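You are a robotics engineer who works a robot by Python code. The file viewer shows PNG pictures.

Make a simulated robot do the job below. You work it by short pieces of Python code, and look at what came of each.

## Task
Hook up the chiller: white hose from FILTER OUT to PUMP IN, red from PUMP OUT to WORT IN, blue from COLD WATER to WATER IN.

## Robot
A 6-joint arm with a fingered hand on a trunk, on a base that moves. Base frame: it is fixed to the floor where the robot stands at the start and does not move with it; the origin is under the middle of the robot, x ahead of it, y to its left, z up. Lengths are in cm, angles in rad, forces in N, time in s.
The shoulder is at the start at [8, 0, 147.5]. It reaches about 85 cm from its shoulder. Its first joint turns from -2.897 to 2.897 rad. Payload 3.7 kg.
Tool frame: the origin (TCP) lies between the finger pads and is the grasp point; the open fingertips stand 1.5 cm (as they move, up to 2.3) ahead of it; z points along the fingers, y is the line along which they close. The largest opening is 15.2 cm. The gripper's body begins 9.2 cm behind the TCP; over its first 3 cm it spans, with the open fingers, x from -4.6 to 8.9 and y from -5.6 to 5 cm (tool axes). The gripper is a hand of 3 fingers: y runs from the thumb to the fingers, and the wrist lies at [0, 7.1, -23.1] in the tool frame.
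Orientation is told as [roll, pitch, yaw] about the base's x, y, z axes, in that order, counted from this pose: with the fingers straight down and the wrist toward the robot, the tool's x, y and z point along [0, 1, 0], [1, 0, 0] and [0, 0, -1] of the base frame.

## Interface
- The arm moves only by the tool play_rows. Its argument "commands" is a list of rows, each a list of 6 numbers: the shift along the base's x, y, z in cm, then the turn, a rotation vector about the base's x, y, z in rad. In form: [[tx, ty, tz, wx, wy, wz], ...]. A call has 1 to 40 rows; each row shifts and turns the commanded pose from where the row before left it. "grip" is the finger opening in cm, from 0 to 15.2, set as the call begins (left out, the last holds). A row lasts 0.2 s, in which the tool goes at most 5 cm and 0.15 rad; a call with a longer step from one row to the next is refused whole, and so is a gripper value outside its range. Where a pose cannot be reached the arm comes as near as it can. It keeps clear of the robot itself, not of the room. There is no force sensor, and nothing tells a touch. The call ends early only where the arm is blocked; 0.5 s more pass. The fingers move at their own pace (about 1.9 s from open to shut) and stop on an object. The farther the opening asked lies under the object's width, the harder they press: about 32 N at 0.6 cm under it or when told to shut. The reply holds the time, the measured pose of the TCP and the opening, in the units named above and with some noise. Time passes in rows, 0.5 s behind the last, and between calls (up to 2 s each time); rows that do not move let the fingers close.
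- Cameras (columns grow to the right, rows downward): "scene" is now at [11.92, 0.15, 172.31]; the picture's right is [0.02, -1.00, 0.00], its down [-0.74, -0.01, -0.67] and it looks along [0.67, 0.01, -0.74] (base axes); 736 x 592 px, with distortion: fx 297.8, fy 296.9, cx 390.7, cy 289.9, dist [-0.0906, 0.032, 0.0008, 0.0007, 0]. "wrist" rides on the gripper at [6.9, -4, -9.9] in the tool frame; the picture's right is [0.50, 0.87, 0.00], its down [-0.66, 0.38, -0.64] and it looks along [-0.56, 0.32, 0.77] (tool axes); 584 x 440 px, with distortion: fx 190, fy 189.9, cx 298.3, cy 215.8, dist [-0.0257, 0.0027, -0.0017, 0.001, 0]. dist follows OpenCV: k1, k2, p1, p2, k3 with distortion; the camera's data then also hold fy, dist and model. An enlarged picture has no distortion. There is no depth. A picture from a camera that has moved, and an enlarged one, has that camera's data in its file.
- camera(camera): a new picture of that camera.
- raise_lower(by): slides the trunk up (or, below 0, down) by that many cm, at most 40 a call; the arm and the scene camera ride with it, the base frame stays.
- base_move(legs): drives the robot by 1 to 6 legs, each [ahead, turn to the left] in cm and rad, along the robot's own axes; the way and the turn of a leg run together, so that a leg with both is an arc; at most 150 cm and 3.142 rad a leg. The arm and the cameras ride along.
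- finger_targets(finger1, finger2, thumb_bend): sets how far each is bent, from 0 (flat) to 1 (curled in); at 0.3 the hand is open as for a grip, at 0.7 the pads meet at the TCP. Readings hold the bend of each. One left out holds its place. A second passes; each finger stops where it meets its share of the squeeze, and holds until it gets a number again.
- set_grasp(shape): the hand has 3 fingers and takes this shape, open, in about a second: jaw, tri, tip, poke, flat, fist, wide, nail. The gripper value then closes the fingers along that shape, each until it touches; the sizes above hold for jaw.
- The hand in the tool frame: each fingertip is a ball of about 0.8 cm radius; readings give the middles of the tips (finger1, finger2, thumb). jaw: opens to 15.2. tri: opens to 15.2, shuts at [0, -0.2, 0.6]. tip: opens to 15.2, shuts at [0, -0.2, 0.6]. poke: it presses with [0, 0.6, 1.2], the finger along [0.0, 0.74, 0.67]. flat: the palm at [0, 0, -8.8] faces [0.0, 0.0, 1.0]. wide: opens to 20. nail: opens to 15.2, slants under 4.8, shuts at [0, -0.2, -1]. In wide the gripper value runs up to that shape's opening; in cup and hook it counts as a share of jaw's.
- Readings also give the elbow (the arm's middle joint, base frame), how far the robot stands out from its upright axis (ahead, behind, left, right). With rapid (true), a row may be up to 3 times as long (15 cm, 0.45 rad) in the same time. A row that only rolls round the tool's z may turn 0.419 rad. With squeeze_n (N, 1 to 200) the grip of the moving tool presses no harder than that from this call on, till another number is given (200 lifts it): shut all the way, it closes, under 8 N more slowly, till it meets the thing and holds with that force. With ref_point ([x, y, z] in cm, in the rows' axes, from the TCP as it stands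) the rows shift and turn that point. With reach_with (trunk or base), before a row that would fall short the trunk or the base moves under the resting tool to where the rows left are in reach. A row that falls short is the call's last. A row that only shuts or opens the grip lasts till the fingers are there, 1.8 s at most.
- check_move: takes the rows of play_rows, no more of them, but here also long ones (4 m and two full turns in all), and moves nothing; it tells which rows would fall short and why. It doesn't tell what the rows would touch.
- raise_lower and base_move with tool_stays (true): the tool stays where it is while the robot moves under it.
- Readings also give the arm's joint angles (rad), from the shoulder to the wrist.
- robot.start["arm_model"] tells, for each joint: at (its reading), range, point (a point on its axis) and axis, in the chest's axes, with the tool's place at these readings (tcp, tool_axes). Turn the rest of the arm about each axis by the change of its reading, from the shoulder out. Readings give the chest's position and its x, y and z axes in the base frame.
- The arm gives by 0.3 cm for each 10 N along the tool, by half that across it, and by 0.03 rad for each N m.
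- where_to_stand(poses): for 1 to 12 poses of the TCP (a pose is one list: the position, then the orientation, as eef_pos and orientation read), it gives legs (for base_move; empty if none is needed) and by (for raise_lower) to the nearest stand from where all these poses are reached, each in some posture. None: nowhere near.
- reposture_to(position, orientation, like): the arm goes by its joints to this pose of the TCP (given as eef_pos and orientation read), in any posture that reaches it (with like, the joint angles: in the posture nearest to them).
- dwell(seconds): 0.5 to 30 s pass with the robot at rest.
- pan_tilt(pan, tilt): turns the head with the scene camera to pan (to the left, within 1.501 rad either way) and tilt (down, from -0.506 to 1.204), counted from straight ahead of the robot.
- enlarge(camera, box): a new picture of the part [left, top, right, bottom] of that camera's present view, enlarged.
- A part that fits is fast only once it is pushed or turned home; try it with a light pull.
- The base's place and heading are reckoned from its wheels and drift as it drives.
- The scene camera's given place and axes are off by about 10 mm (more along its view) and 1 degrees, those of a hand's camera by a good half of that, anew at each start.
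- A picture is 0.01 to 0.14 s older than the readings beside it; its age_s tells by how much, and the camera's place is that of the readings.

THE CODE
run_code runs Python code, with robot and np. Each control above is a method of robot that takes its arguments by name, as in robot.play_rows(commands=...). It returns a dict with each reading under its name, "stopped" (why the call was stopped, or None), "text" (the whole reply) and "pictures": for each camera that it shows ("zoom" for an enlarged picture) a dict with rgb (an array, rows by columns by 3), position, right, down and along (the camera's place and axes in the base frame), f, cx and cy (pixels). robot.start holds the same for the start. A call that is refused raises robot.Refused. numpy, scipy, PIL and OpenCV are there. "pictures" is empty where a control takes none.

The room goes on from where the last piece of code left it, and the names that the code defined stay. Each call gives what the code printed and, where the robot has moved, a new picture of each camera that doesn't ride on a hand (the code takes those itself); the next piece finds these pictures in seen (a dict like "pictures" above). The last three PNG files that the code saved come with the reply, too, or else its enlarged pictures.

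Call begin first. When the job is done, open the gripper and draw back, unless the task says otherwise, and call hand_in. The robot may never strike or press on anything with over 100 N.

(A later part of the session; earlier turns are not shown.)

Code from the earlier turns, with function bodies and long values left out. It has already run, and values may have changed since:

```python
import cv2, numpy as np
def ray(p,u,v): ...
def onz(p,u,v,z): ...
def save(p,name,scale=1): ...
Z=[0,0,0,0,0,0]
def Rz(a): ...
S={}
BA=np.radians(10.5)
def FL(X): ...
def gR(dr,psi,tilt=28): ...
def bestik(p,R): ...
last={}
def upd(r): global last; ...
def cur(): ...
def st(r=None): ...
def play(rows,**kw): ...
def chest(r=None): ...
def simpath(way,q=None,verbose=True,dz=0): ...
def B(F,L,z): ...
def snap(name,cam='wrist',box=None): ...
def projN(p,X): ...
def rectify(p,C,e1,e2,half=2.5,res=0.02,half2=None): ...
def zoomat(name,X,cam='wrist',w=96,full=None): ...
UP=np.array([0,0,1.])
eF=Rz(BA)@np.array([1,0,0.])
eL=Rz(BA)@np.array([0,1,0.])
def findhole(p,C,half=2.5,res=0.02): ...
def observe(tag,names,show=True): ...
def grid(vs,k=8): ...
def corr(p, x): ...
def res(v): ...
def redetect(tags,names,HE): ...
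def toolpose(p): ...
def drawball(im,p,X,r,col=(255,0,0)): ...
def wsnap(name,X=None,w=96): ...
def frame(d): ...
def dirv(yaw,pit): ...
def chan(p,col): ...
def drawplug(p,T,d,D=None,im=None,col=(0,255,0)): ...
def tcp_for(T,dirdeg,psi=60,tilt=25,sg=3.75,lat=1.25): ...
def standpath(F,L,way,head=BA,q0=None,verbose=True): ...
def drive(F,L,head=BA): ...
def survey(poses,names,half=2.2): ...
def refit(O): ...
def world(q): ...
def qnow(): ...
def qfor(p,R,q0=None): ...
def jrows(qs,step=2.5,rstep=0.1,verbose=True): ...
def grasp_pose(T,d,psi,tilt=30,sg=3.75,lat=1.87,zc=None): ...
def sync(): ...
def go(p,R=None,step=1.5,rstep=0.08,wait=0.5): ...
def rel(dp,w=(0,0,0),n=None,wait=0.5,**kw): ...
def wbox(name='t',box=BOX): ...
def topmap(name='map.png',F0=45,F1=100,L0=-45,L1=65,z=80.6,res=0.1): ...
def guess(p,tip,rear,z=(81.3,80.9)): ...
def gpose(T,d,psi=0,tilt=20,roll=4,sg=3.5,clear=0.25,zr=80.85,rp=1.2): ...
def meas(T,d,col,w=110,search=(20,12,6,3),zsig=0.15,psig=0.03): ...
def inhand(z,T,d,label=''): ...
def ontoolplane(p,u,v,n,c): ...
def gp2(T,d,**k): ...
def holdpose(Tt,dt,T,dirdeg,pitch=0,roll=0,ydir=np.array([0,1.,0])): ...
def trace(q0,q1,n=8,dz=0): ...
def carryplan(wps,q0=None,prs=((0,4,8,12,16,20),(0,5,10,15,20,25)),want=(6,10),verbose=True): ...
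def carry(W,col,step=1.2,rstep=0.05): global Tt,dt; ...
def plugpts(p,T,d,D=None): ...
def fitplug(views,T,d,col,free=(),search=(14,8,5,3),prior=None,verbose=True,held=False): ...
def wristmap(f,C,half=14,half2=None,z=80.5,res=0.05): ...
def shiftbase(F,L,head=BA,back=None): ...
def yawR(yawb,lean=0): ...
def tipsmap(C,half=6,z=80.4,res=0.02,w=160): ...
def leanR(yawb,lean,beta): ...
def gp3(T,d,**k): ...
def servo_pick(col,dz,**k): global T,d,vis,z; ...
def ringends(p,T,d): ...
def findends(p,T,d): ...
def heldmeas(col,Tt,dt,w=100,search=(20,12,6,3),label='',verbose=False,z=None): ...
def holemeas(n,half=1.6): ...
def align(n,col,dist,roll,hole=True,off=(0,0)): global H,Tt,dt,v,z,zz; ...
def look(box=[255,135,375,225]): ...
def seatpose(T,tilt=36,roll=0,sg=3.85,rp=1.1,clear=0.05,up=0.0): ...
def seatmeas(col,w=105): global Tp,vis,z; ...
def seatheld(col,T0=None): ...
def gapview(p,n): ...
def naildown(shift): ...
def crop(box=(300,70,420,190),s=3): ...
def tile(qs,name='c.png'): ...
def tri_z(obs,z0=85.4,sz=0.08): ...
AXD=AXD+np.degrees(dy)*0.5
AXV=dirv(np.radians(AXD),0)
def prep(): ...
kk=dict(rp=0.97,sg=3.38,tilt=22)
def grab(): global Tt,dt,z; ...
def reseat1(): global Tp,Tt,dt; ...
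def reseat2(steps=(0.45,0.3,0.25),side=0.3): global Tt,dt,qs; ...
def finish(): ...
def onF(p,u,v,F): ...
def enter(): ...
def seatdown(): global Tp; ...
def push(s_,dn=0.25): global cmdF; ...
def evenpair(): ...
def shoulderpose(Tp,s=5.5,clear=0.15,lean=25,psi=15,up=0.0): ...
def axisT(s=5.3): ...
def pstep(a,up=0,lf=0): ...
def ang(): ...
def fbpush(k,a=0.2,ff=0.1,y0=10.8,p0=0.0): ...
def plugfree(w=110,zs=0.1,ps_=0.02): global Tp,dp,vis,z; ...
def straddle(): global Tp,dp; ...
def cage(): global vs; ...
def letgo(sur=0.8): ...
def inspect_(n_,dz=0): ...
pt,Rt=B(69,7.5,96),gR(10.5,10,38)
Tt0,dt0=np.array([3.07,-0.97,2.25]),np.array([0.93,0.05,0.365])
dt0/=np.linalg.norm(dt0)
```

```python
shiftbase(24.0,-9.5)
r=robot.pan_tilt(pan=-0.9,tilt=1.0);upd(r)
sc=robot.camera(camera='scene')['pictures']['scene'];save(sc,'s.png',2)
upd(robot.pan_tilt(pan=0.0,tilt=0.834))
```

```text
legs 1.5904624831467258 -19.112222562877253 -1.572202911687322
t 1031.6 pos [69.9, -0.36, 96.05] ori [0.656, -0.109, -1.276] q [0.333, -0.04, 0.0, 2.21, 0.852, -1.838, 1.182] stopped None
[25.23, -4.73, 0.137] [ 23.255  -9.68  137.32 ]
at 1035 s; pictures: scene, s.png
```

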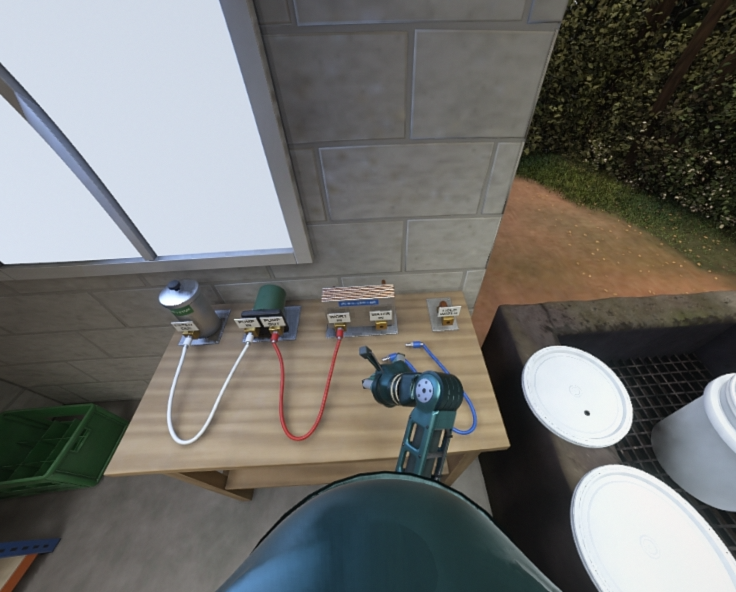

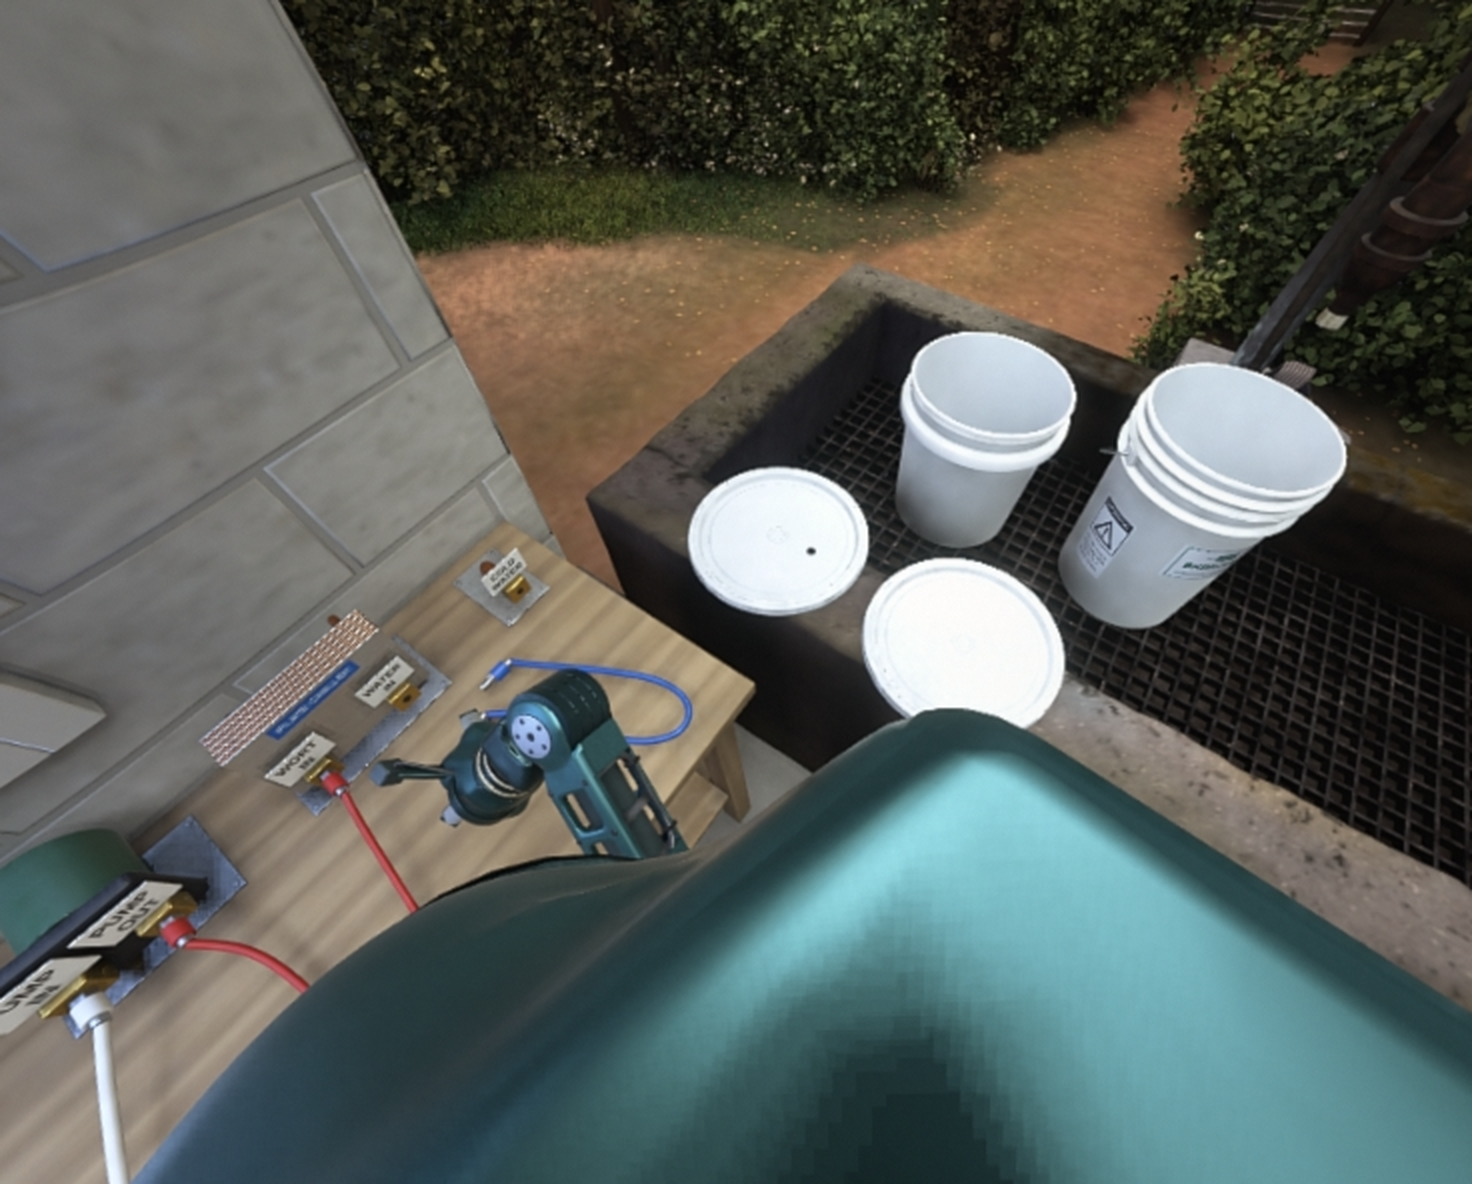

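```python
sc0=robot.camera(camera='scene')['pictures']['scene']
print(last['head pan, tilt'],FL(np.array(sc0['position'])))
cnow=np.array(last['chest position']);cold=np.array([21.65,13.81,137.44]);dyaw=(0.165+0.016)-(0.137+last['head pan, tilt'][0])
old=dict(sc0);old['position']=cold+Rz(0.165-0.137)@(np.array(sc0['position'])-cnow)
for k_ in ('right','down','along'): old[k_]=Rz(dyaw)@np.array(sc0[k_])
def tri2(a,b):
    A=np.zeros((3,3));bb=np.zeros(3)
    for p,u,v in (a,b):
        o,d_=ray(p,u,v);M=np.eye(3)-np.outer(d_,d_);A+=M;bb+=M@o
    return np.linalg.solve(A,bb)
X=tri2((old,662,420),(sc0,586,412));print('lid hole',FL(X))
print('table corner',FL(tri2((old,587,452),(sc0,509,447))))
for px in ((523,375),(530,405),(571,510),(585,570),(499,306),(482,347)): print(px,FL(onz(sc0,*px,X[2])))
```

```text
[-0.002, 0.833] [ 35.272 -10.31  162.14 ]
lid hole [ 61.247 -66.548  79.729]
table corner [ 54.062 -42.243  78.543]
(523, 375) [ 73.415 -52.139  79.729]
(530, 405) [ 64.209 -51.096  79.729]
(571, 510) [ 39.228 -52.218  79.729]
(585, 570) [ 29.271 -50.476  79.729]
(499, 306) [100.412 -52.491  79.729]
(482, 347) [ 83.884 -41.999  79.729]
at 1035 s; pictures: none, as the robot has not moved
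```

```python
x,y,h=last['robot x, y, heading'];b0=FL(np.array([x,y,0]));print(b0,h)
dL=b0[1]+14;dd=dL/np.sin(np.radians(10))
r=upd(robot.base_move(legs=[[0,float(BA+np.radians(10)-h)],[float(-dd),0]]));print(r['robot x, y, heading'],r['stopped'])
x,y,h=last['robot x, y, heading'];b0=FL(np.array([x,y,0]));print(b0,h)
r=upd(robot.base_move(legs=[[0,float(BA-h)]]));x,y,h=last['robot x, y, heading'];b0=FL(np.array([x,y,0]));print(b0,h)
r=upd(robot.base_move(legs=[[float(24.3-b0[0]),0]]));x,y,h=last['robot x, y, heading'];print(FL(np.array([x,y,0])),h,r['stopped'],FL(chest()[0]))
topmap()
```

```text
[23.946 -9.249  0.   ] 0.137
[-1.42, -14.95, 0.362] None
[ -4.121 -14.441   0.   ] 0.362
[ -3.86  -14.682   0.   ] 0.177
[ 24.638 -14.676   0.   ] 0.184 None [ 24.842 -14.836 137.29 ]
at 1042 s; pictures: scene, map.png
```

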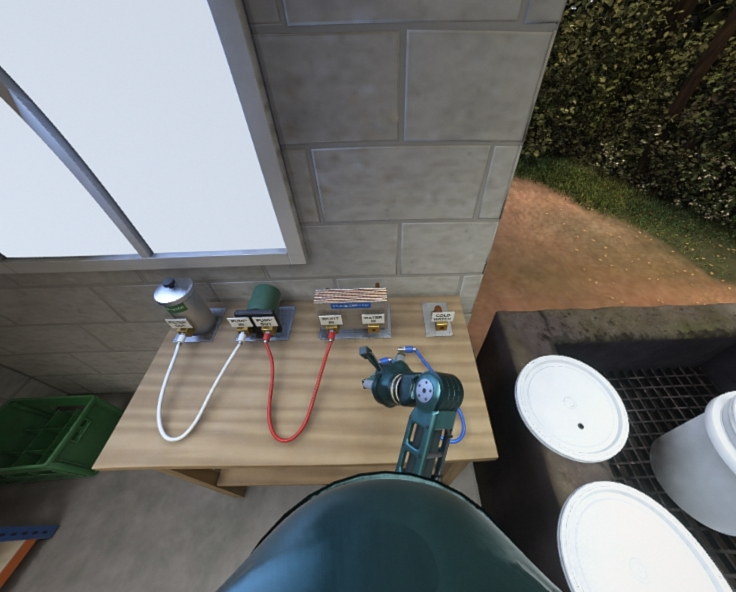

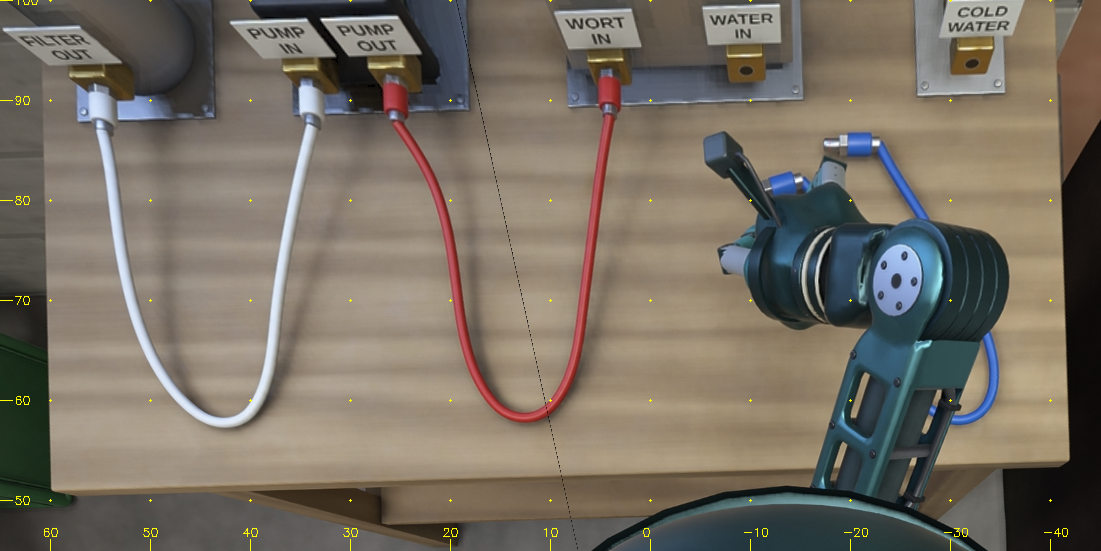

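```python
upd(robot.finger_targets(finger1=0.66,finger2=0.66,thumb_bend=0.54))
poses=[(B(78,L,92),gR(10.5,ps_,45)) for L,ps_ in ((-8,20),(-17,20),(-27,10),(-36,0))]
simpath(poses)
O=survey(poses,['WA','CW'],half=3.2)
tf,dy=refit(O)
Sold=dict(S)
for n_ in O:
    S[n_]=tri_z(O[n_],85.42);print(n_,FL(Sold[n_]),FL(S[n_]))
print(np.degrees(dy))
```

```text
[78.2  6.3 92. ] [-0.009  0.05   0.     1.908  0.65  -1.473  1.059] minmargin 0.25 sing 1.47 True
   [79.8 -2.5 92. ] [ 0.276  0.085  0.     1.865  0.76  -1.639  0.852] minmargin 0.37 sing 1.53 True
   [ 81.6 -12.3  92. ] [ 0.566  0.18   0.     1.708  0.913 -1.719  0.765] minmargin 0.29 sing 1.66 True
   [ 83.3 -21.2  92. ] [ 0.768  0.325  0.     1.464  1.019 -1.748  0.718] minmargin 0.26 sing 1.73 True
0 WA [-0.     0.58   0.031] 0.711 0.001
1 WA [0.    0.645 0.181] 0.707 0.003
1 CW [-0.     1.165  0.365] 0.712 0.002
2 CW [-0.     1.085  0.463] 0.704 0.005
3 CW [-0.     0.847  0.561] 0.7 0.001
shift [0.224 0.694 0.004] 0.013411577175674674 [0.137 0.076 0.039 0.094 0.129]
WA [ 90.303 -11.129  85.51 ] [ 90.429 -10.546  85.457]
CW [ 90.519 -32.798  85.4  ] [ 90.842 -31.989  85.45 ]
0.7684267687801435
at 1050 s; pictures: scene, h.png
```

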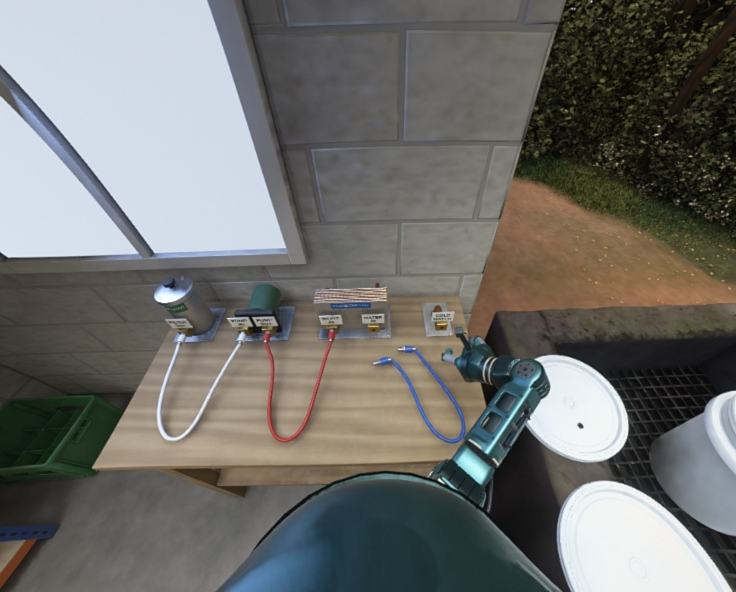

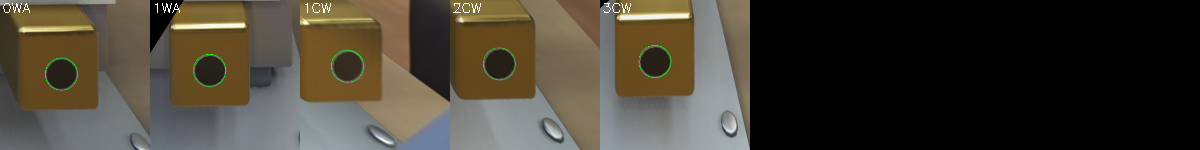

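```python
for n_ in ('FO','PI','PO','WO'): S[n_]=tf(Sold[n_])
AXD=11.1;AXV=dirv(np.radians(AXD),0);LFT=np.cross(UP,AXV)
pt,Rt=B(75,-26,90),yawR(-105,12)
simpath([(pt,Rt)]);go(pt,Rt,step=2.5)
f=wsnap('f');save(f,'w0.png',2)
save(wristmap(f,B(76,-22,80.5),half=15,half2=17,z=80.5,res=0.04),'m.png')
```

```text
[ 78.5 -11.9  90. ] [ 0.462  0.329  0.     1.606  0.806 -1.82   1.548] minmargin 0.19 sing 1.75 True
at [ 74.86  -25.82   90.164] err [-0.14   0.18   0.164] [-0.212  0.371  0.167] None
at 1053 s; pictures: scene, w0.png, m.png
```

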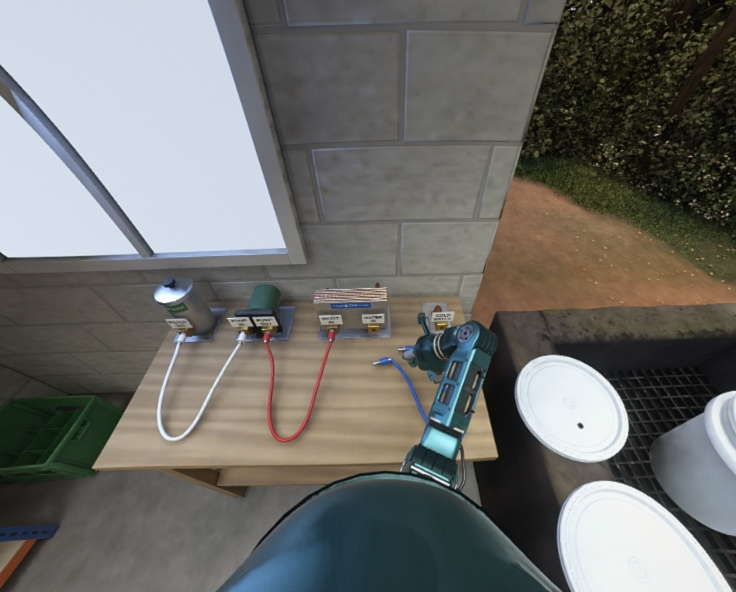

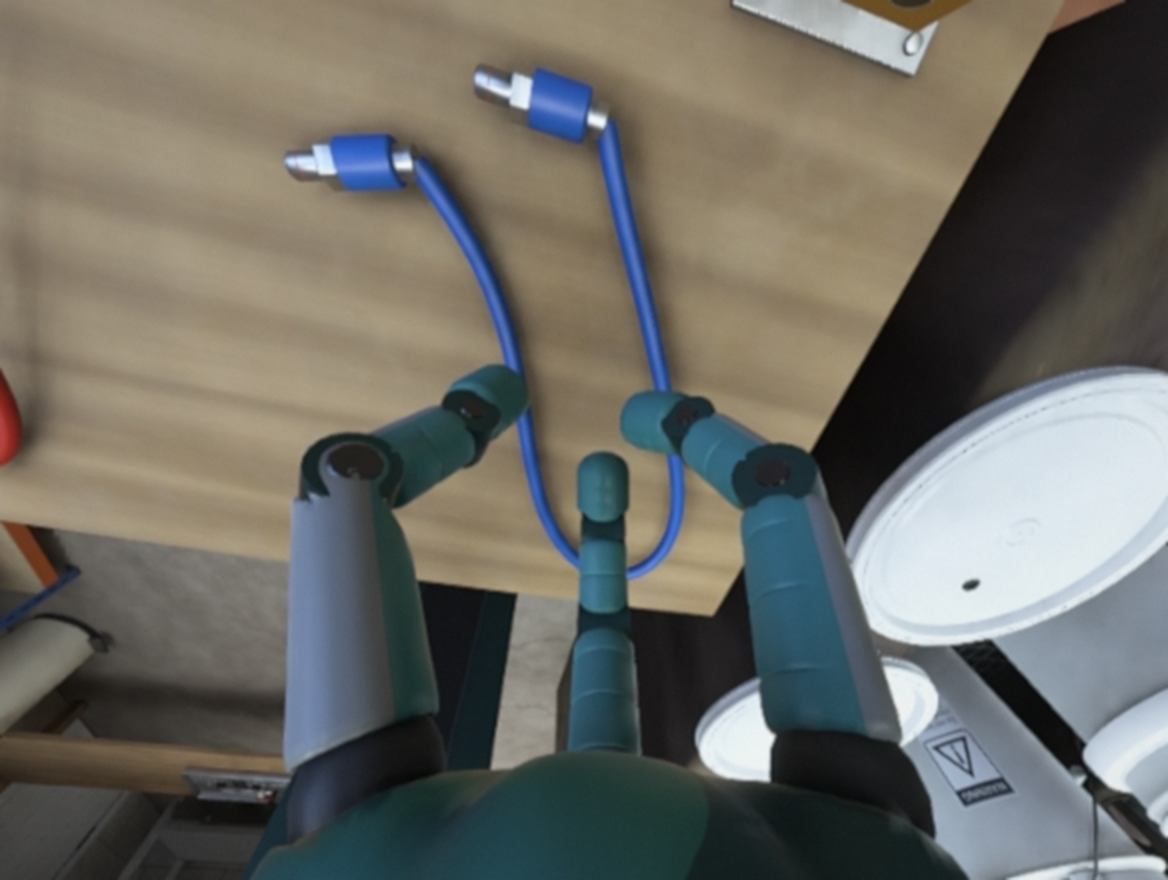

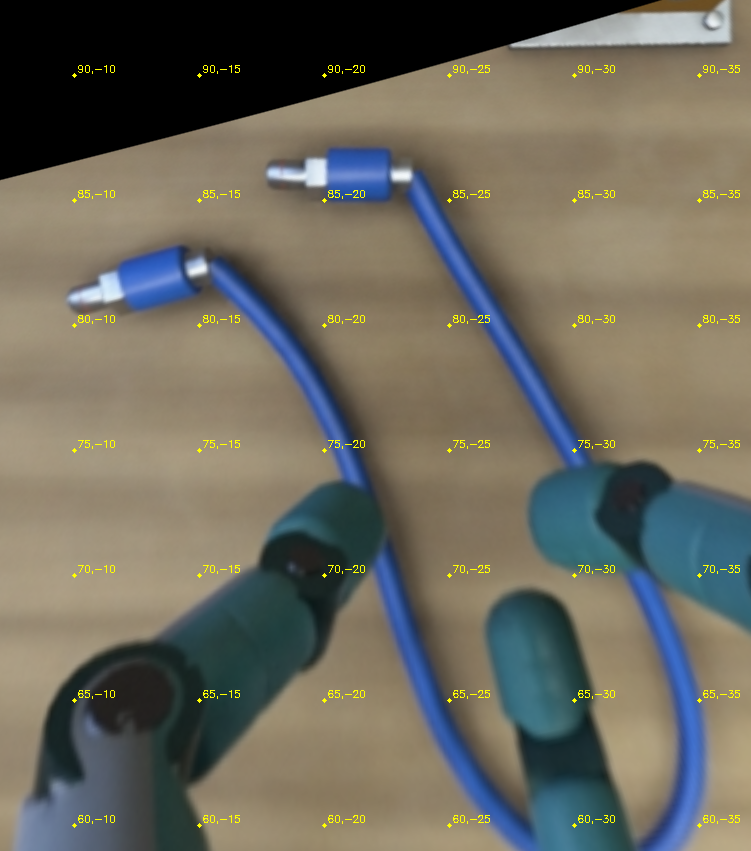

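```python
b=FL(chest()[0]);print(b)
C=B(79.1,-27.6,80.4)
for h in (131,133,135,137):
    out=[]
    for yaw,lean,beta in ((-62,0,210),(-62,8,210),(-70,0,200),(-70,6,200),(-70,8,250),(-76,5,200),(-76,8,250)):
        R_=leanR(yaw,lean,beta)
        way=[(B(79.1,-28.1,83),R_,h),(B(79.1,-28.1,79.8),R_,h)]
        out.append(round(float(standpath(b[0],b[1],way,verbose=False)),2))
    print(h,out)
```

```text
[ 24.647 -14.738 137.29 ]
131 [-0.05, -0.08, -0.02, -0.04, -0.01, 0.0, 0.01]
133 [-9.0, -0.0, -9.0, 0.03, -9.0, 0.07, -9.0]
135 [-9.0, -9.0, -9.0, 0.11, -9.0, 0.14, -9.0]
137 [-9.0, -9.0, -9.0, -9.0, -9.0, -9.0, -9.0]
at 1053 s; pictures: none, as the robot has not moved
```

```python
for h in (135,136,137,138):
    out=[]
    for yaw,lean,beta in ((-64,6,205),(-68,6,200),(-72,5,200),(-76,5,200)):
        R_=leanR(yaw,lean,beta)
        way=[(B(76.8,-29.6,84),R_,h),(B(76.8,-29.6,79.8),R_,h),(B(76,-29,84),leanR(yaw-8,6,195),h),(B(74,-27,89),leanR(-88,6,185),h),(B(68.5,-27,80.2),leanR(-88,3,185),h)]
        out.append(round(float(standpath(b[0],b[1],way,verbose=False)),2))
    print(h,out)
```

```text
135 [-0.08, -0.08, -0.08, -0.08]
136 [-0.05, -0.05, -0.05, -0.05]
137 [-9.0, -0.03, -0.03, -0.03]
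138 [-9.0, -9.0, -9.0, -0.0]
at 1053 s; pictures: none, as the robot has not moved
```

```python
h=136
for yaw,lean,beta in ((-64,6,205),(-68,6,200),(-72,5,200)):
    R_=leanR(yaw,lean,beta)
    way=[(B(76.8,-29.6,84),R_,h),(B(76.8,-29.6,79.8),R_,h),(B(76,-29,83),leanR(yaw-8,6,195),h),(B(76,-29,89),leanR(yaw-8,6,195),h+6),(B(74,-27,89),leanR(-92,6,185),h+6),(B(74,-27,85),leanR(-92,6,185),h+2),(B(68.5,-27,80.2),leanR(-92,3,185),h+2)]
    print(yaw,standpath(b[0],b[1],way,verbose=(yaw==-68)))
upd(robot.set_grasp(shape='nail')); play([Z]*3,grip=2.9);print(last['fingertips'])
Rn=leanR(-68,6,200)
th=-Rn[:,1];th[2]=0;th/=np.linalg.norm(th)
C=B(76.6,-29.05,80.4)
pt=C-0.7*th;pt[2]=83.5
simpath([(B(76,-28.5,85),leanR(-80,8,190)),(pt,Rn)])
go(B(76,-28.5,85),leanR(-80,8,190));go(pt,Rn)
upd(robot.raise_lower(by=-1.3,tool_stays=True));print(chest()[0]);st()
im,f=tipsmap(C,6,z=80.4,w=200);save(im,'m.png')
```

```text
-64 0.004162612105759411
     [ 76.8 -29.6  84. ] 136 [ 0.463  0.661  0.     0.881  0.557 -1.987  0.799] 0.02 True
     [ 76.8 -29.6  79.8] 136 [ 0.463  0.732  0.     0.575  0.518 -1.785  0.672] 0.22 True
     [ 76. -29.  83.] 136 [ 0.471  0.585  0.     0.982  0.616 -1.939  0.935] 0.07 True
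     [ 76. -29.  89.] 142 [ 0.471  0.585  0.     0.982  0.616 -1.939  0.935] 0.07 True
     [ 74. -27.  89.] 142 [ 0.467  0.414  0.     1.277  0.712 -1.866  1.254] 0.09 True
     [ 74. -27.  85.] 138 [ 0.467  0.414  0.     1.277  0.712 -1.866  1.254] 0.14 True
     [ 68.5 -27.   80.2] 138 [ 0.514  0.296  0.     1.287  0.664 -1.847  1.172] 0.15 True
-68 0.019959484757083645
-72 0.04064788775310646
[[1.96, 1.03, -1.01], [-1.98, 1.1, -1.03], [-0.03, -2.36, -1.05]]
   [ 79.9 -14.2  85. ] [ 0.469  0.527  0.     1.112  0.664 -1.932  1.02 ] minmargin 0.07 sing 1.87 True
   [ 81.  -15.2  83.5] [ 0.459  0.684  0.     0.767  0.538 -1.91   0.747] minmargin 0.07 sing 1.91 True
at [ 76.13  -28.648  84.941] err [ 0.13  -0.148 -0.059] [ 0.196 -0.311 -0.051] None
at [ 76.875 -29.633  83.652] err [0.012 0.066 0.152] [0.164 0.346 0.116] None
[ 27.04 -10.1  136.09]
t 1061.5 pos [80.95, -15.14, 83.64] ori [0.104, 0.0, -1.004] q [0.459, 0.667, 0.0, 0.848, 0.555, -1.97, 0.787] stopped None
at 1061 s; pictures: scene, m.png
```

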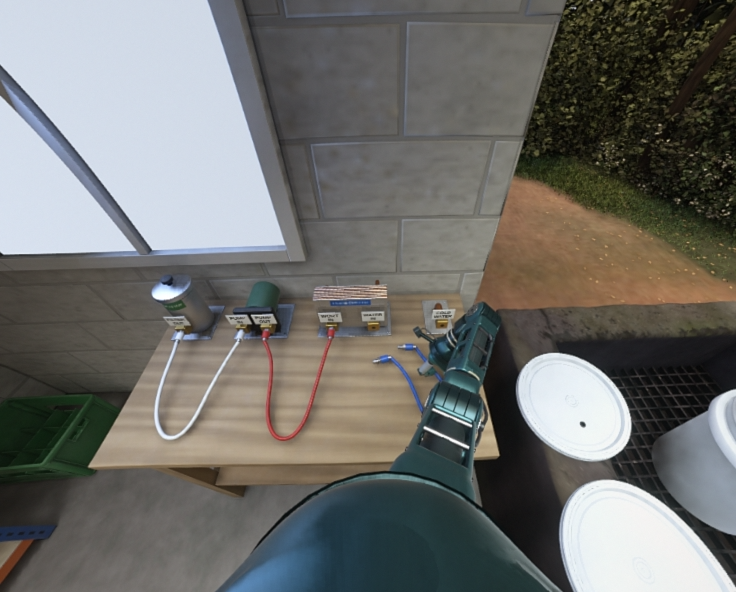

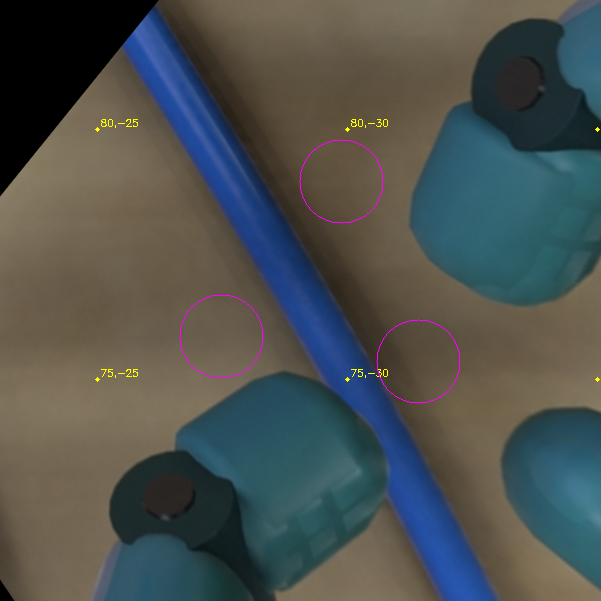

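```python
tp,R=sync();zz_=0.5*(tp[2]+last['eef_pos'][2])
rel(-0.1*th+[0,0,80.35-zz_]);zz_=0.5*(sync()[0][2]+last['eef_pos'][2]);print(zz_)
rel([0,0,80.02-zz_]);print(FL(sync()[0]),FL(last['eef_pos']))
play([Z]*2,grip=0,squeeze_n=10);upd(robot.dwell(seconds=0.5));print(last['gripper_width'],last['fingertips'])
q0=wbox('t',[240,150,380,280])
rel([0,0,1.5],n=3)
go(B(76,-29,83),leanR(-76,6,195),step=0.6,rstep=0.04)
r=robot.camera(camera='wrist'); save(r['pictures']['wrist'],'w0.png',2)
save(q0,'v.png');print(last['fingertips'],FL(last['eef_pos']))
```

```text
80.35546428339794
[ 76.985 -29.763  79.96 ] [ 77.034 -29.828  80.01 ]
1.19 [[1.0, 0.58, -0.93], [-1.42, 0.84, -1.03], [-0.06, -1.55, -0.94]]
at [ 76.078 -28.932  83.139] err [0.078 0.068 0.139] [-0.167 -0.11  -0.045] None
[[1.0, 0.58, -0.93], [-1.46, 0.73, -0.96], [-0.06, -1.55, -0.94]] [ 76.226 -29.088  83.23 ]
at 1070 s; pictures: scene, w0.png, v.png
```

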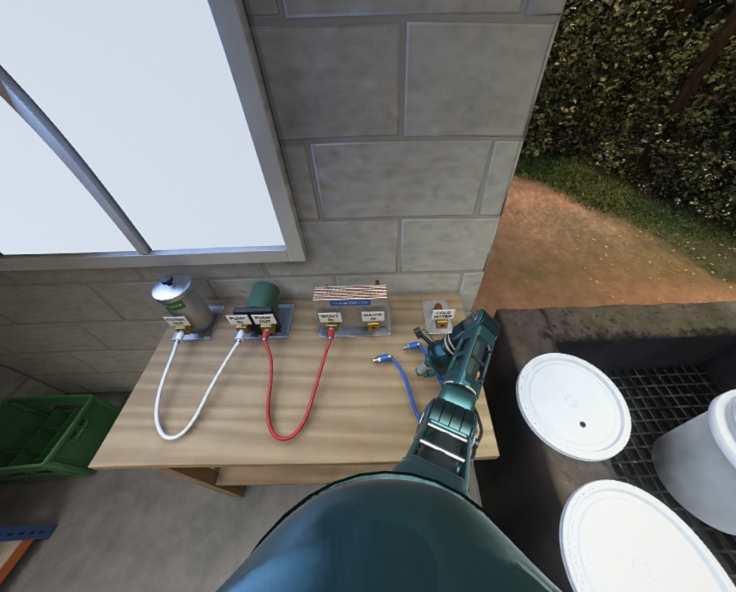

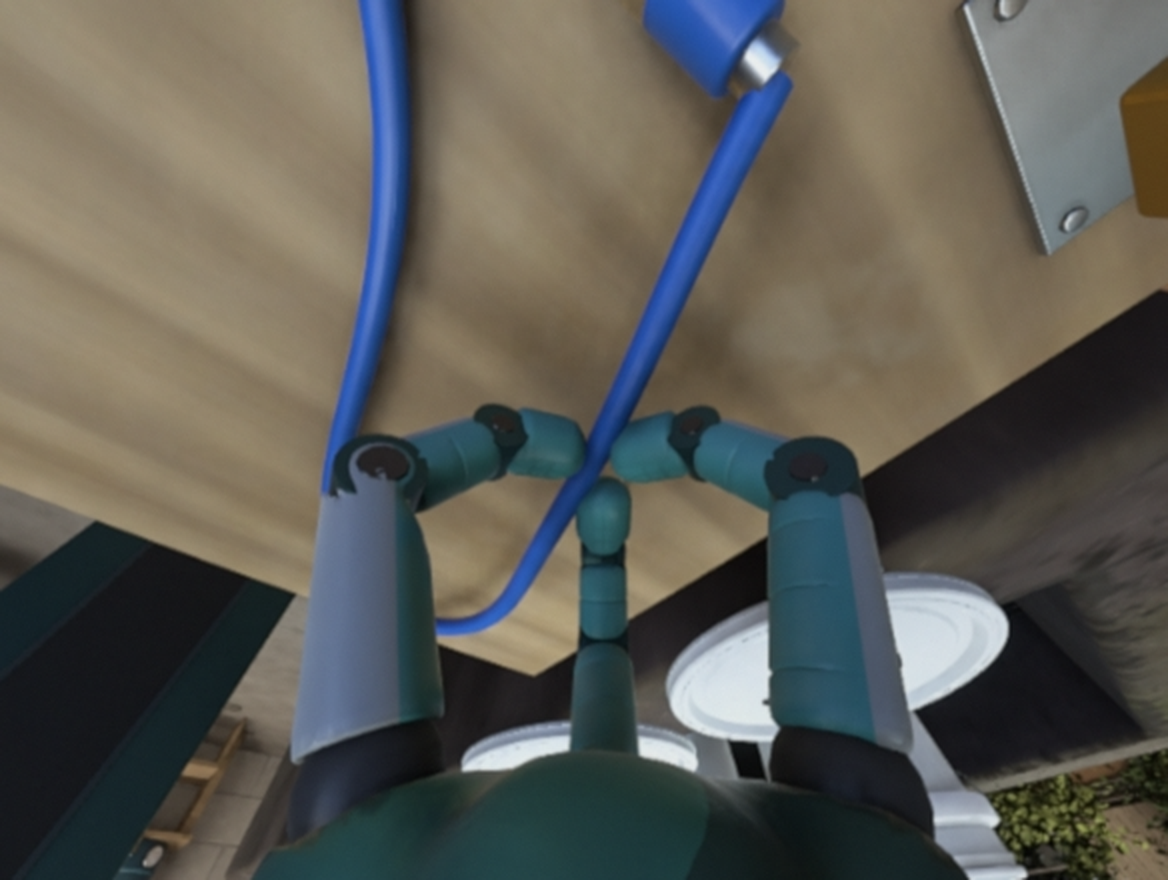

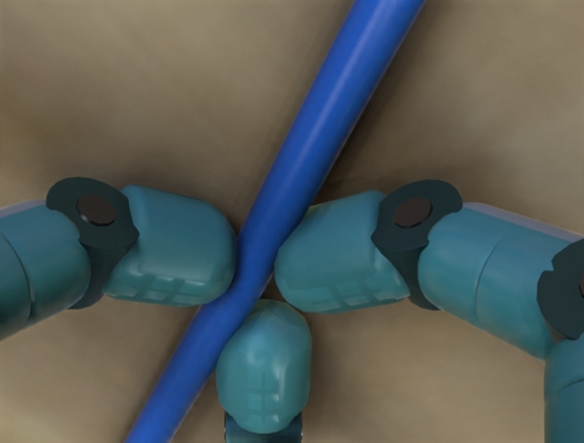

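```python
r=upd(robot.raise_lower(by=4.5));st()
go(B(74.3,-28.5,87.8),leanR(-90,6,185),step=0.5,rstep=0.04)
bx2=(320,0,480,150)
ims=[crop(bx2,2)]
r=robot.camera(camera='wrist'); save(r['pictures']['wrist'],'w0.png',2)
for i in range(3):
    rel([0,0,-0.8]);ims.append(crop(bx2,2));print(FL(sync()[0]))
tile(ims)
```

```text
t 1070.9 pos [80.22, -14.62, 87.58] ori [0.105, -0.002, -1.145] q [0.464, 0.578, 0.0, 1.011, 0.62, -1.95, 0.949] stopped None
at [ 74.303 -28.544  87.822] err [ 0.003 -0.044  0.022] [0.002 0.154 0.037] None
[ 74.431 -28.557  86.943]
[ 74.342 -28.527  86.214]
[ 74.275 -28.502  85.332]
at 1078 s; pictures: scene, w0.png, c.png
```

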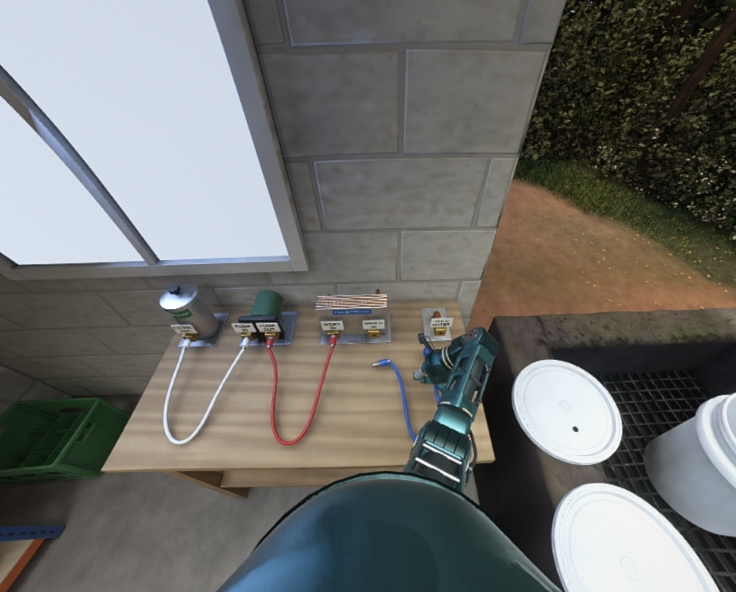

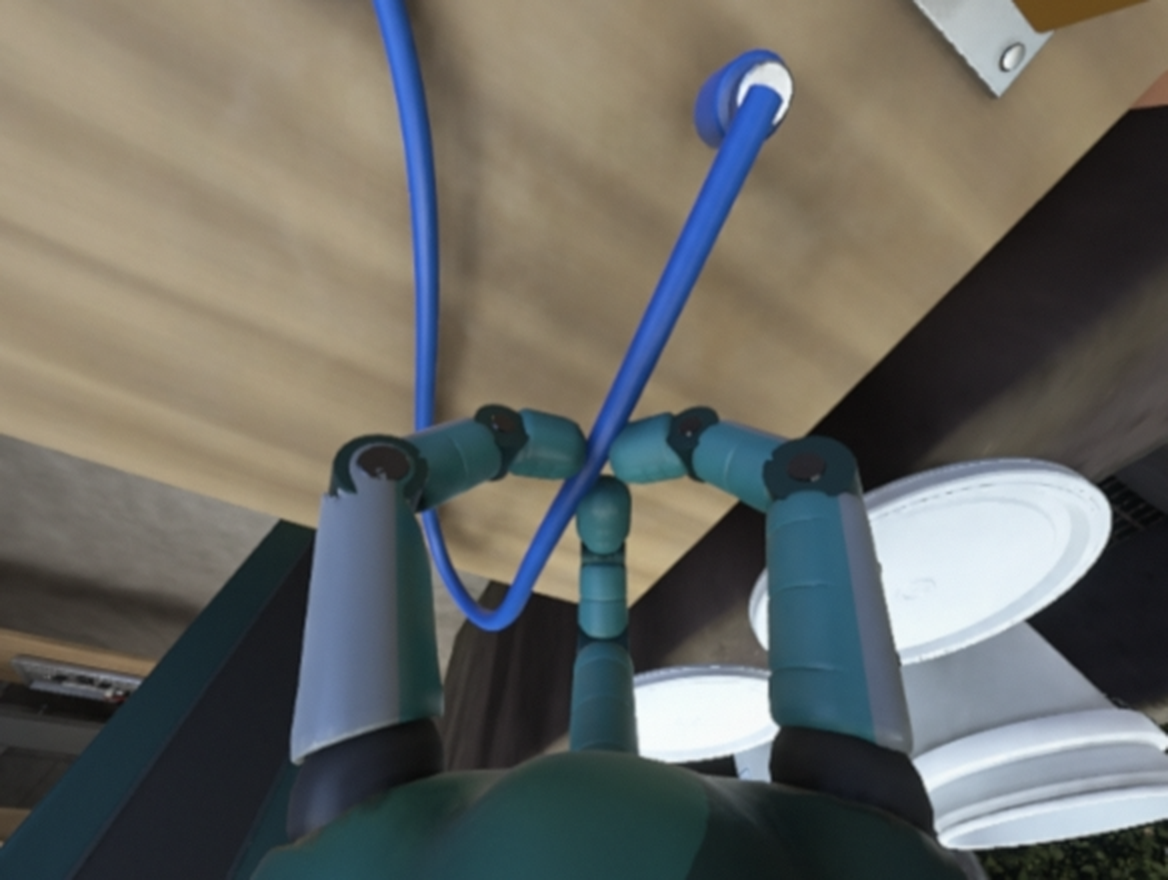

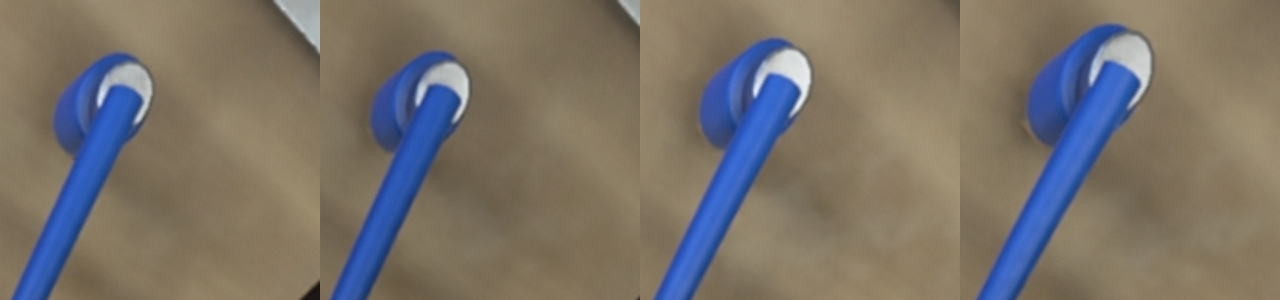

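```python
tp,R=sync()
u=-eF+0.05*eL
simpath([(tp+5.6*u+[0,0,-5],R)])
ims=[];prev=np.array([0,85.3])
for back,zz_ in [(1.8,85.3),(3.5,84.6),(4.9,83.0),(5.6,81.0)]:
    rel((back-prev[0])*u+[0,0,zz_-prev[1]]);prev=np.array([back,zz_])
    ims.append(crop((290,0,490,200),2));print(FL(sync()[0]))
tile(ims);topmap()
```

```text
[ 72.7 -15.2  80.3] [ 0.546  0.307  0.     1.178  0.653 -1.781  1.021] minmargin 0.19 sing 1.78 True
[ 72.498 -28.355  85.284]
[ 70.92  -28.359  84.556]
[ 69.469 -28.172  83.136]
[ 68.6   -28.247  81.067]
at 1085 s; pictures: scene, c.png, map.png
```

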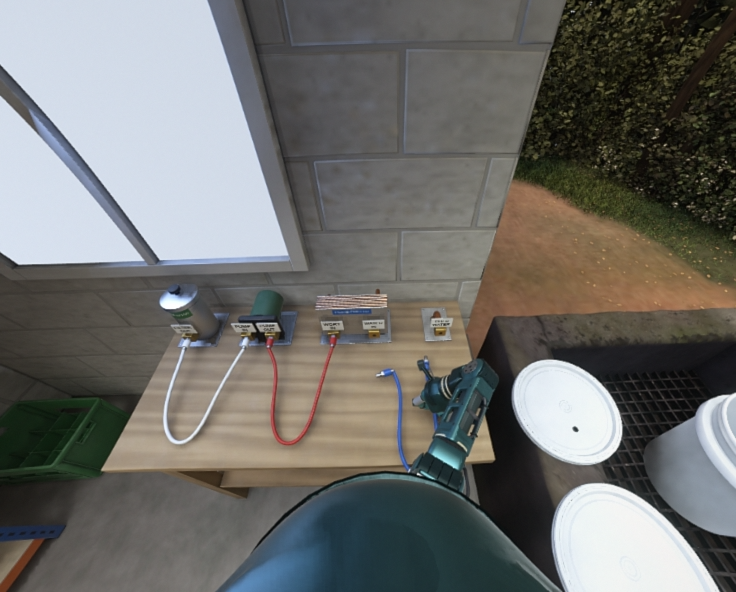

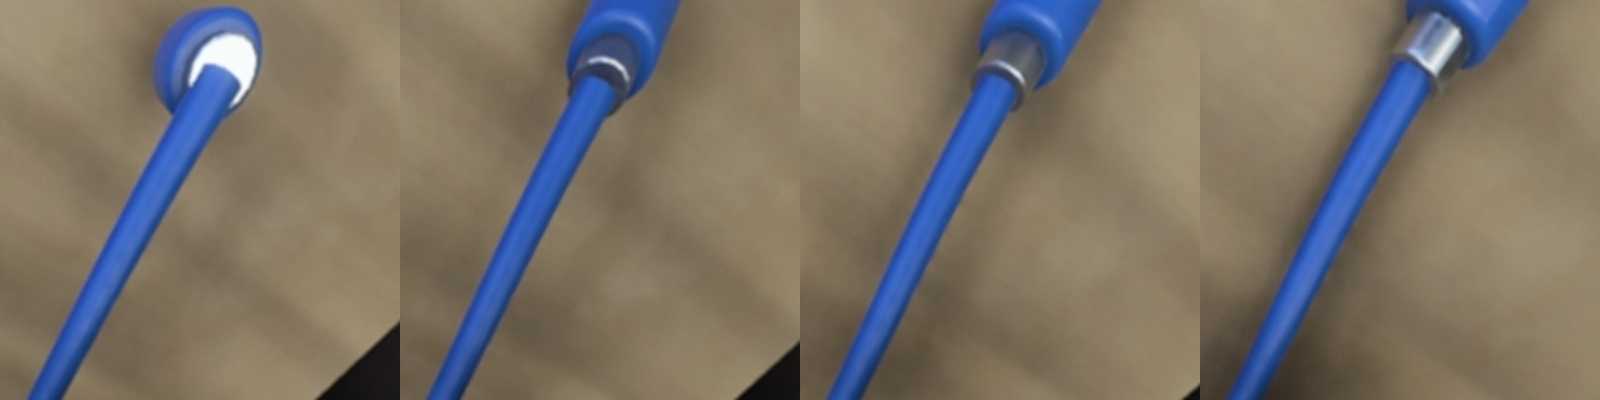

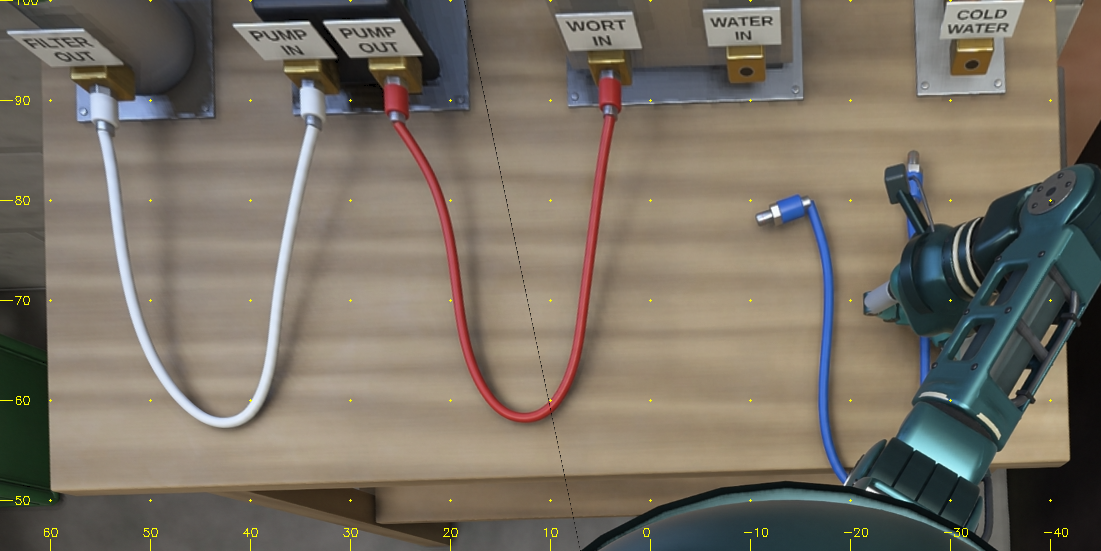

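```python
rel([0,0,-0.75]);upd(robot.dwell(seconds=1))
play([Z]*4,grip=4.2);upd(robot.dwell(seconds=1.5))
rel([0,0,2.5])
go(B(74,-28,87.5),yawR(-95,18))
prep()
col='b';n='CW'
T=B(85.4,-26.3,81.0);d=dirv(np.radians(10.5+3),0)
pg,Rg=gp3(T,d,**kk);print(FL(pg))
for dz in (0,-4,-7):
    print(dz);simpath([(pg+[0,0,5]-1*eF,Rg),(pg,Rg),holdpose(Tt0,dt0,S[n]-5.5*AXV,AXD,0,8),holdpose(Tt0,dt0,S[n]+2*AXV,AXD,0,8)],dz=dz)
go(pg+[0,0,5.5]-1*eF,Rg,step=2)
z=wsnap('m',T-2.6*d,170);save(z,'v.png')
```

```text
at [ 74.017 -27.937  87.454] err [ 0.017  0.063 -0.046] [ 0.072 -0.27   0.275] None
[[0.98, 0.53, 0.61], [-0.92, 0.52, 0.61], [0.04, -3.88, 0.62]]
[[0.75, 0.47, 0.63], [-0.8, 0.5, 0.62], [0.04, -3.88, 0.62]] [0.69, 0.7, 0.54]
[ 81.871 -27.982  81.848]
0
   [ 84.6 -12.8  86.8] [ 0.48   0.483  0.     1.079  0.792 -1.653  0.927] minmargin 0.27 sing 1.65 True
   [ 85.6 -12.6  81.8] [ 0.47   0.592  0.     0.684  0.798 -1.445  0.73 ] minmargin 0.45 sing 1.44 True
   [ 86.4 -17.6  86.6] [ 0.502  0.549  0.     0.992  0.645 -1.604  0.849] minmargin 0.4 sing 1.5 True
   [ 93.7 -16.2  86.6] [ 0.432  0.821  0.     0.498  0.638 -1.382  0.779] minmargin 0.46 sing 1.38 False
-4
   [ 84.6 -12.8  86.8] [ 0.48   0.474  0.     1.247  0.808 -1.764  1.042] minmargin 0.24 sing 1.76 True
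   [ 85.6 -12.6  81.8] [ 0.47   0.526  0.     0.965  0.791 -1.596  0.884] minmargin 0.32 sing 1.6 True
   [ 86.4 -17.6  86.6] [ 0.502  0.537  0.     1.167  0.654 -1.733  0.947] minmargin 0.27 sing 1.64 True
   [ 93.7 -16.2  86.6] [ 0.432  0.878  0.     0.501  0.655 -1.433  0.805] minmargin 0.34 sing 1.43 True
-7
   [ 84.6 -12.8  86.8] [ 0.48   0.481  0.     1.349  0.827 -1.838  1.124] minmargin 0.17 sing 1.79 True
   [ 85.6 -12.6  81.8] [ 0.47   0.508  0.     1.112  0.797 -1.686  0.976] minmargin 0.24 sing 1.69 True
   [ 86.4 -17.6  86.6] [ 0.502  0.542  0.     1.27   0.668 -1.82   1.016] minmargin 0.19 sing 1.73 True
   [ 93.7 -16.2  86.6] [ 0.432  0.823  0.     0.733  0.647 -1.574  0.912] minmargin 0.25 sing 1.57 True
at [ 80.864 -27.985  87.313] err [-0.007 -0.003 -0.035] [ 0.19   0.125 -0.121] None
at 1101 s; pictures: scene, v.png
```

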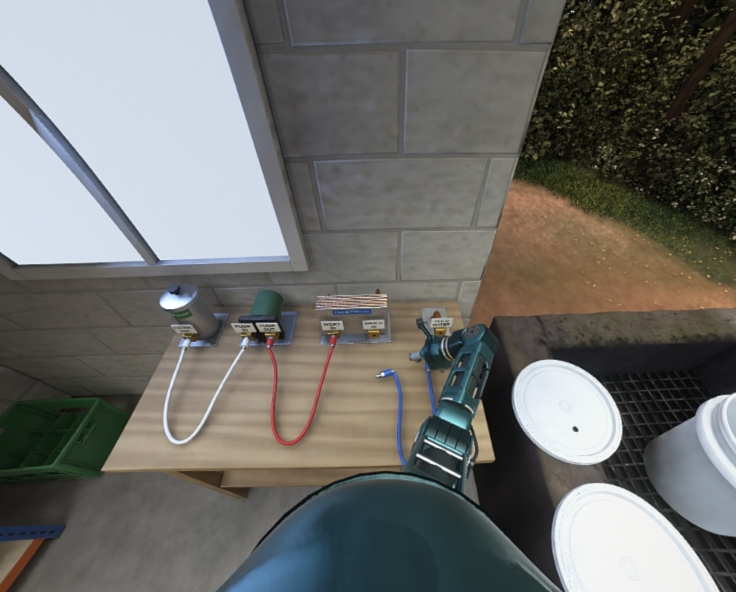

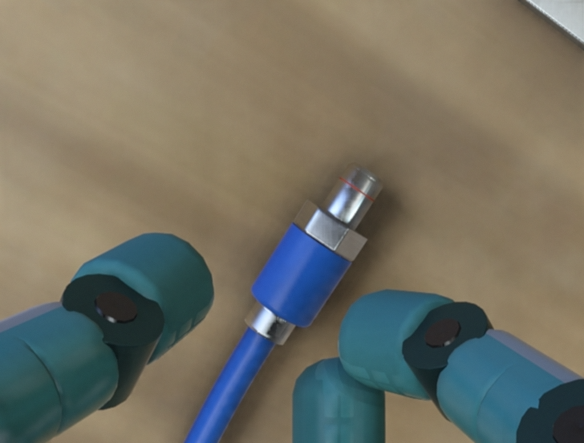

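```python
T,d=guess(z,(367,172),(264,335),z=(81.0,80.95))
r=upd(robot.raise_lower(by=-6.5,tool_stays=True));print(chest()[0])
T,d,z,vis=meas(T,d,col,w=130,search=(25,12,6,3),zsig=0.3,psig=0.05);inhand(z,T,d);v0=vis
pg,Rg=gp3(T,d,**kk);go(pg+[0,0,3.2],Rg)
T,d,z,vis=meas(T,d,col,w=120,search=(25,12,6,3),zsig=0.3,psig=0.05);inhand(z,T,d)
tile([v0,vis])
```

```text
guess [ 85.093 -27.587  81.   ] len 5.701994842735969
[ 27.   -10.02 134.26]
tip [ 85.125 -27.612  80.986] yaw 6.98 pitch -0.43 res 0.21 n 75 sd [0.007 0.024 0.052 0.006 0.011] {}
 tip in tool [ 1.627 -0.042  7.473] dir [0.92  0.111 0.375]  f1 s=3.32 lat=-1.01 up=5.99 | f2 s=4.74 lat=-1.19 up=5.41 | th s=4.46 lat=3.25 up=5.82 |
at [ 81.396 -28.859  84.828] err [-0.032  0.023 -0.237] [-0.015  0.125  0.058] None
tip [ 85.089 -27.612  80.883] yaw 7.07 pitch -0.39 res 0.06 n 82 sd [0.007 0.017 0.044 0.004 0.009] {}
 tip in tool [ 1.872 -1.4    5.029] dir [ 0.925 -0.001  0.379]  f1 s=2.71 lat=-1.93 up=3.61 | f2 s=4.14 lat=-1.95 up=3.04 | th s=3.37 lat=2.42 up=3.43 |
at 1104 s; pictures: scene, c.png
```

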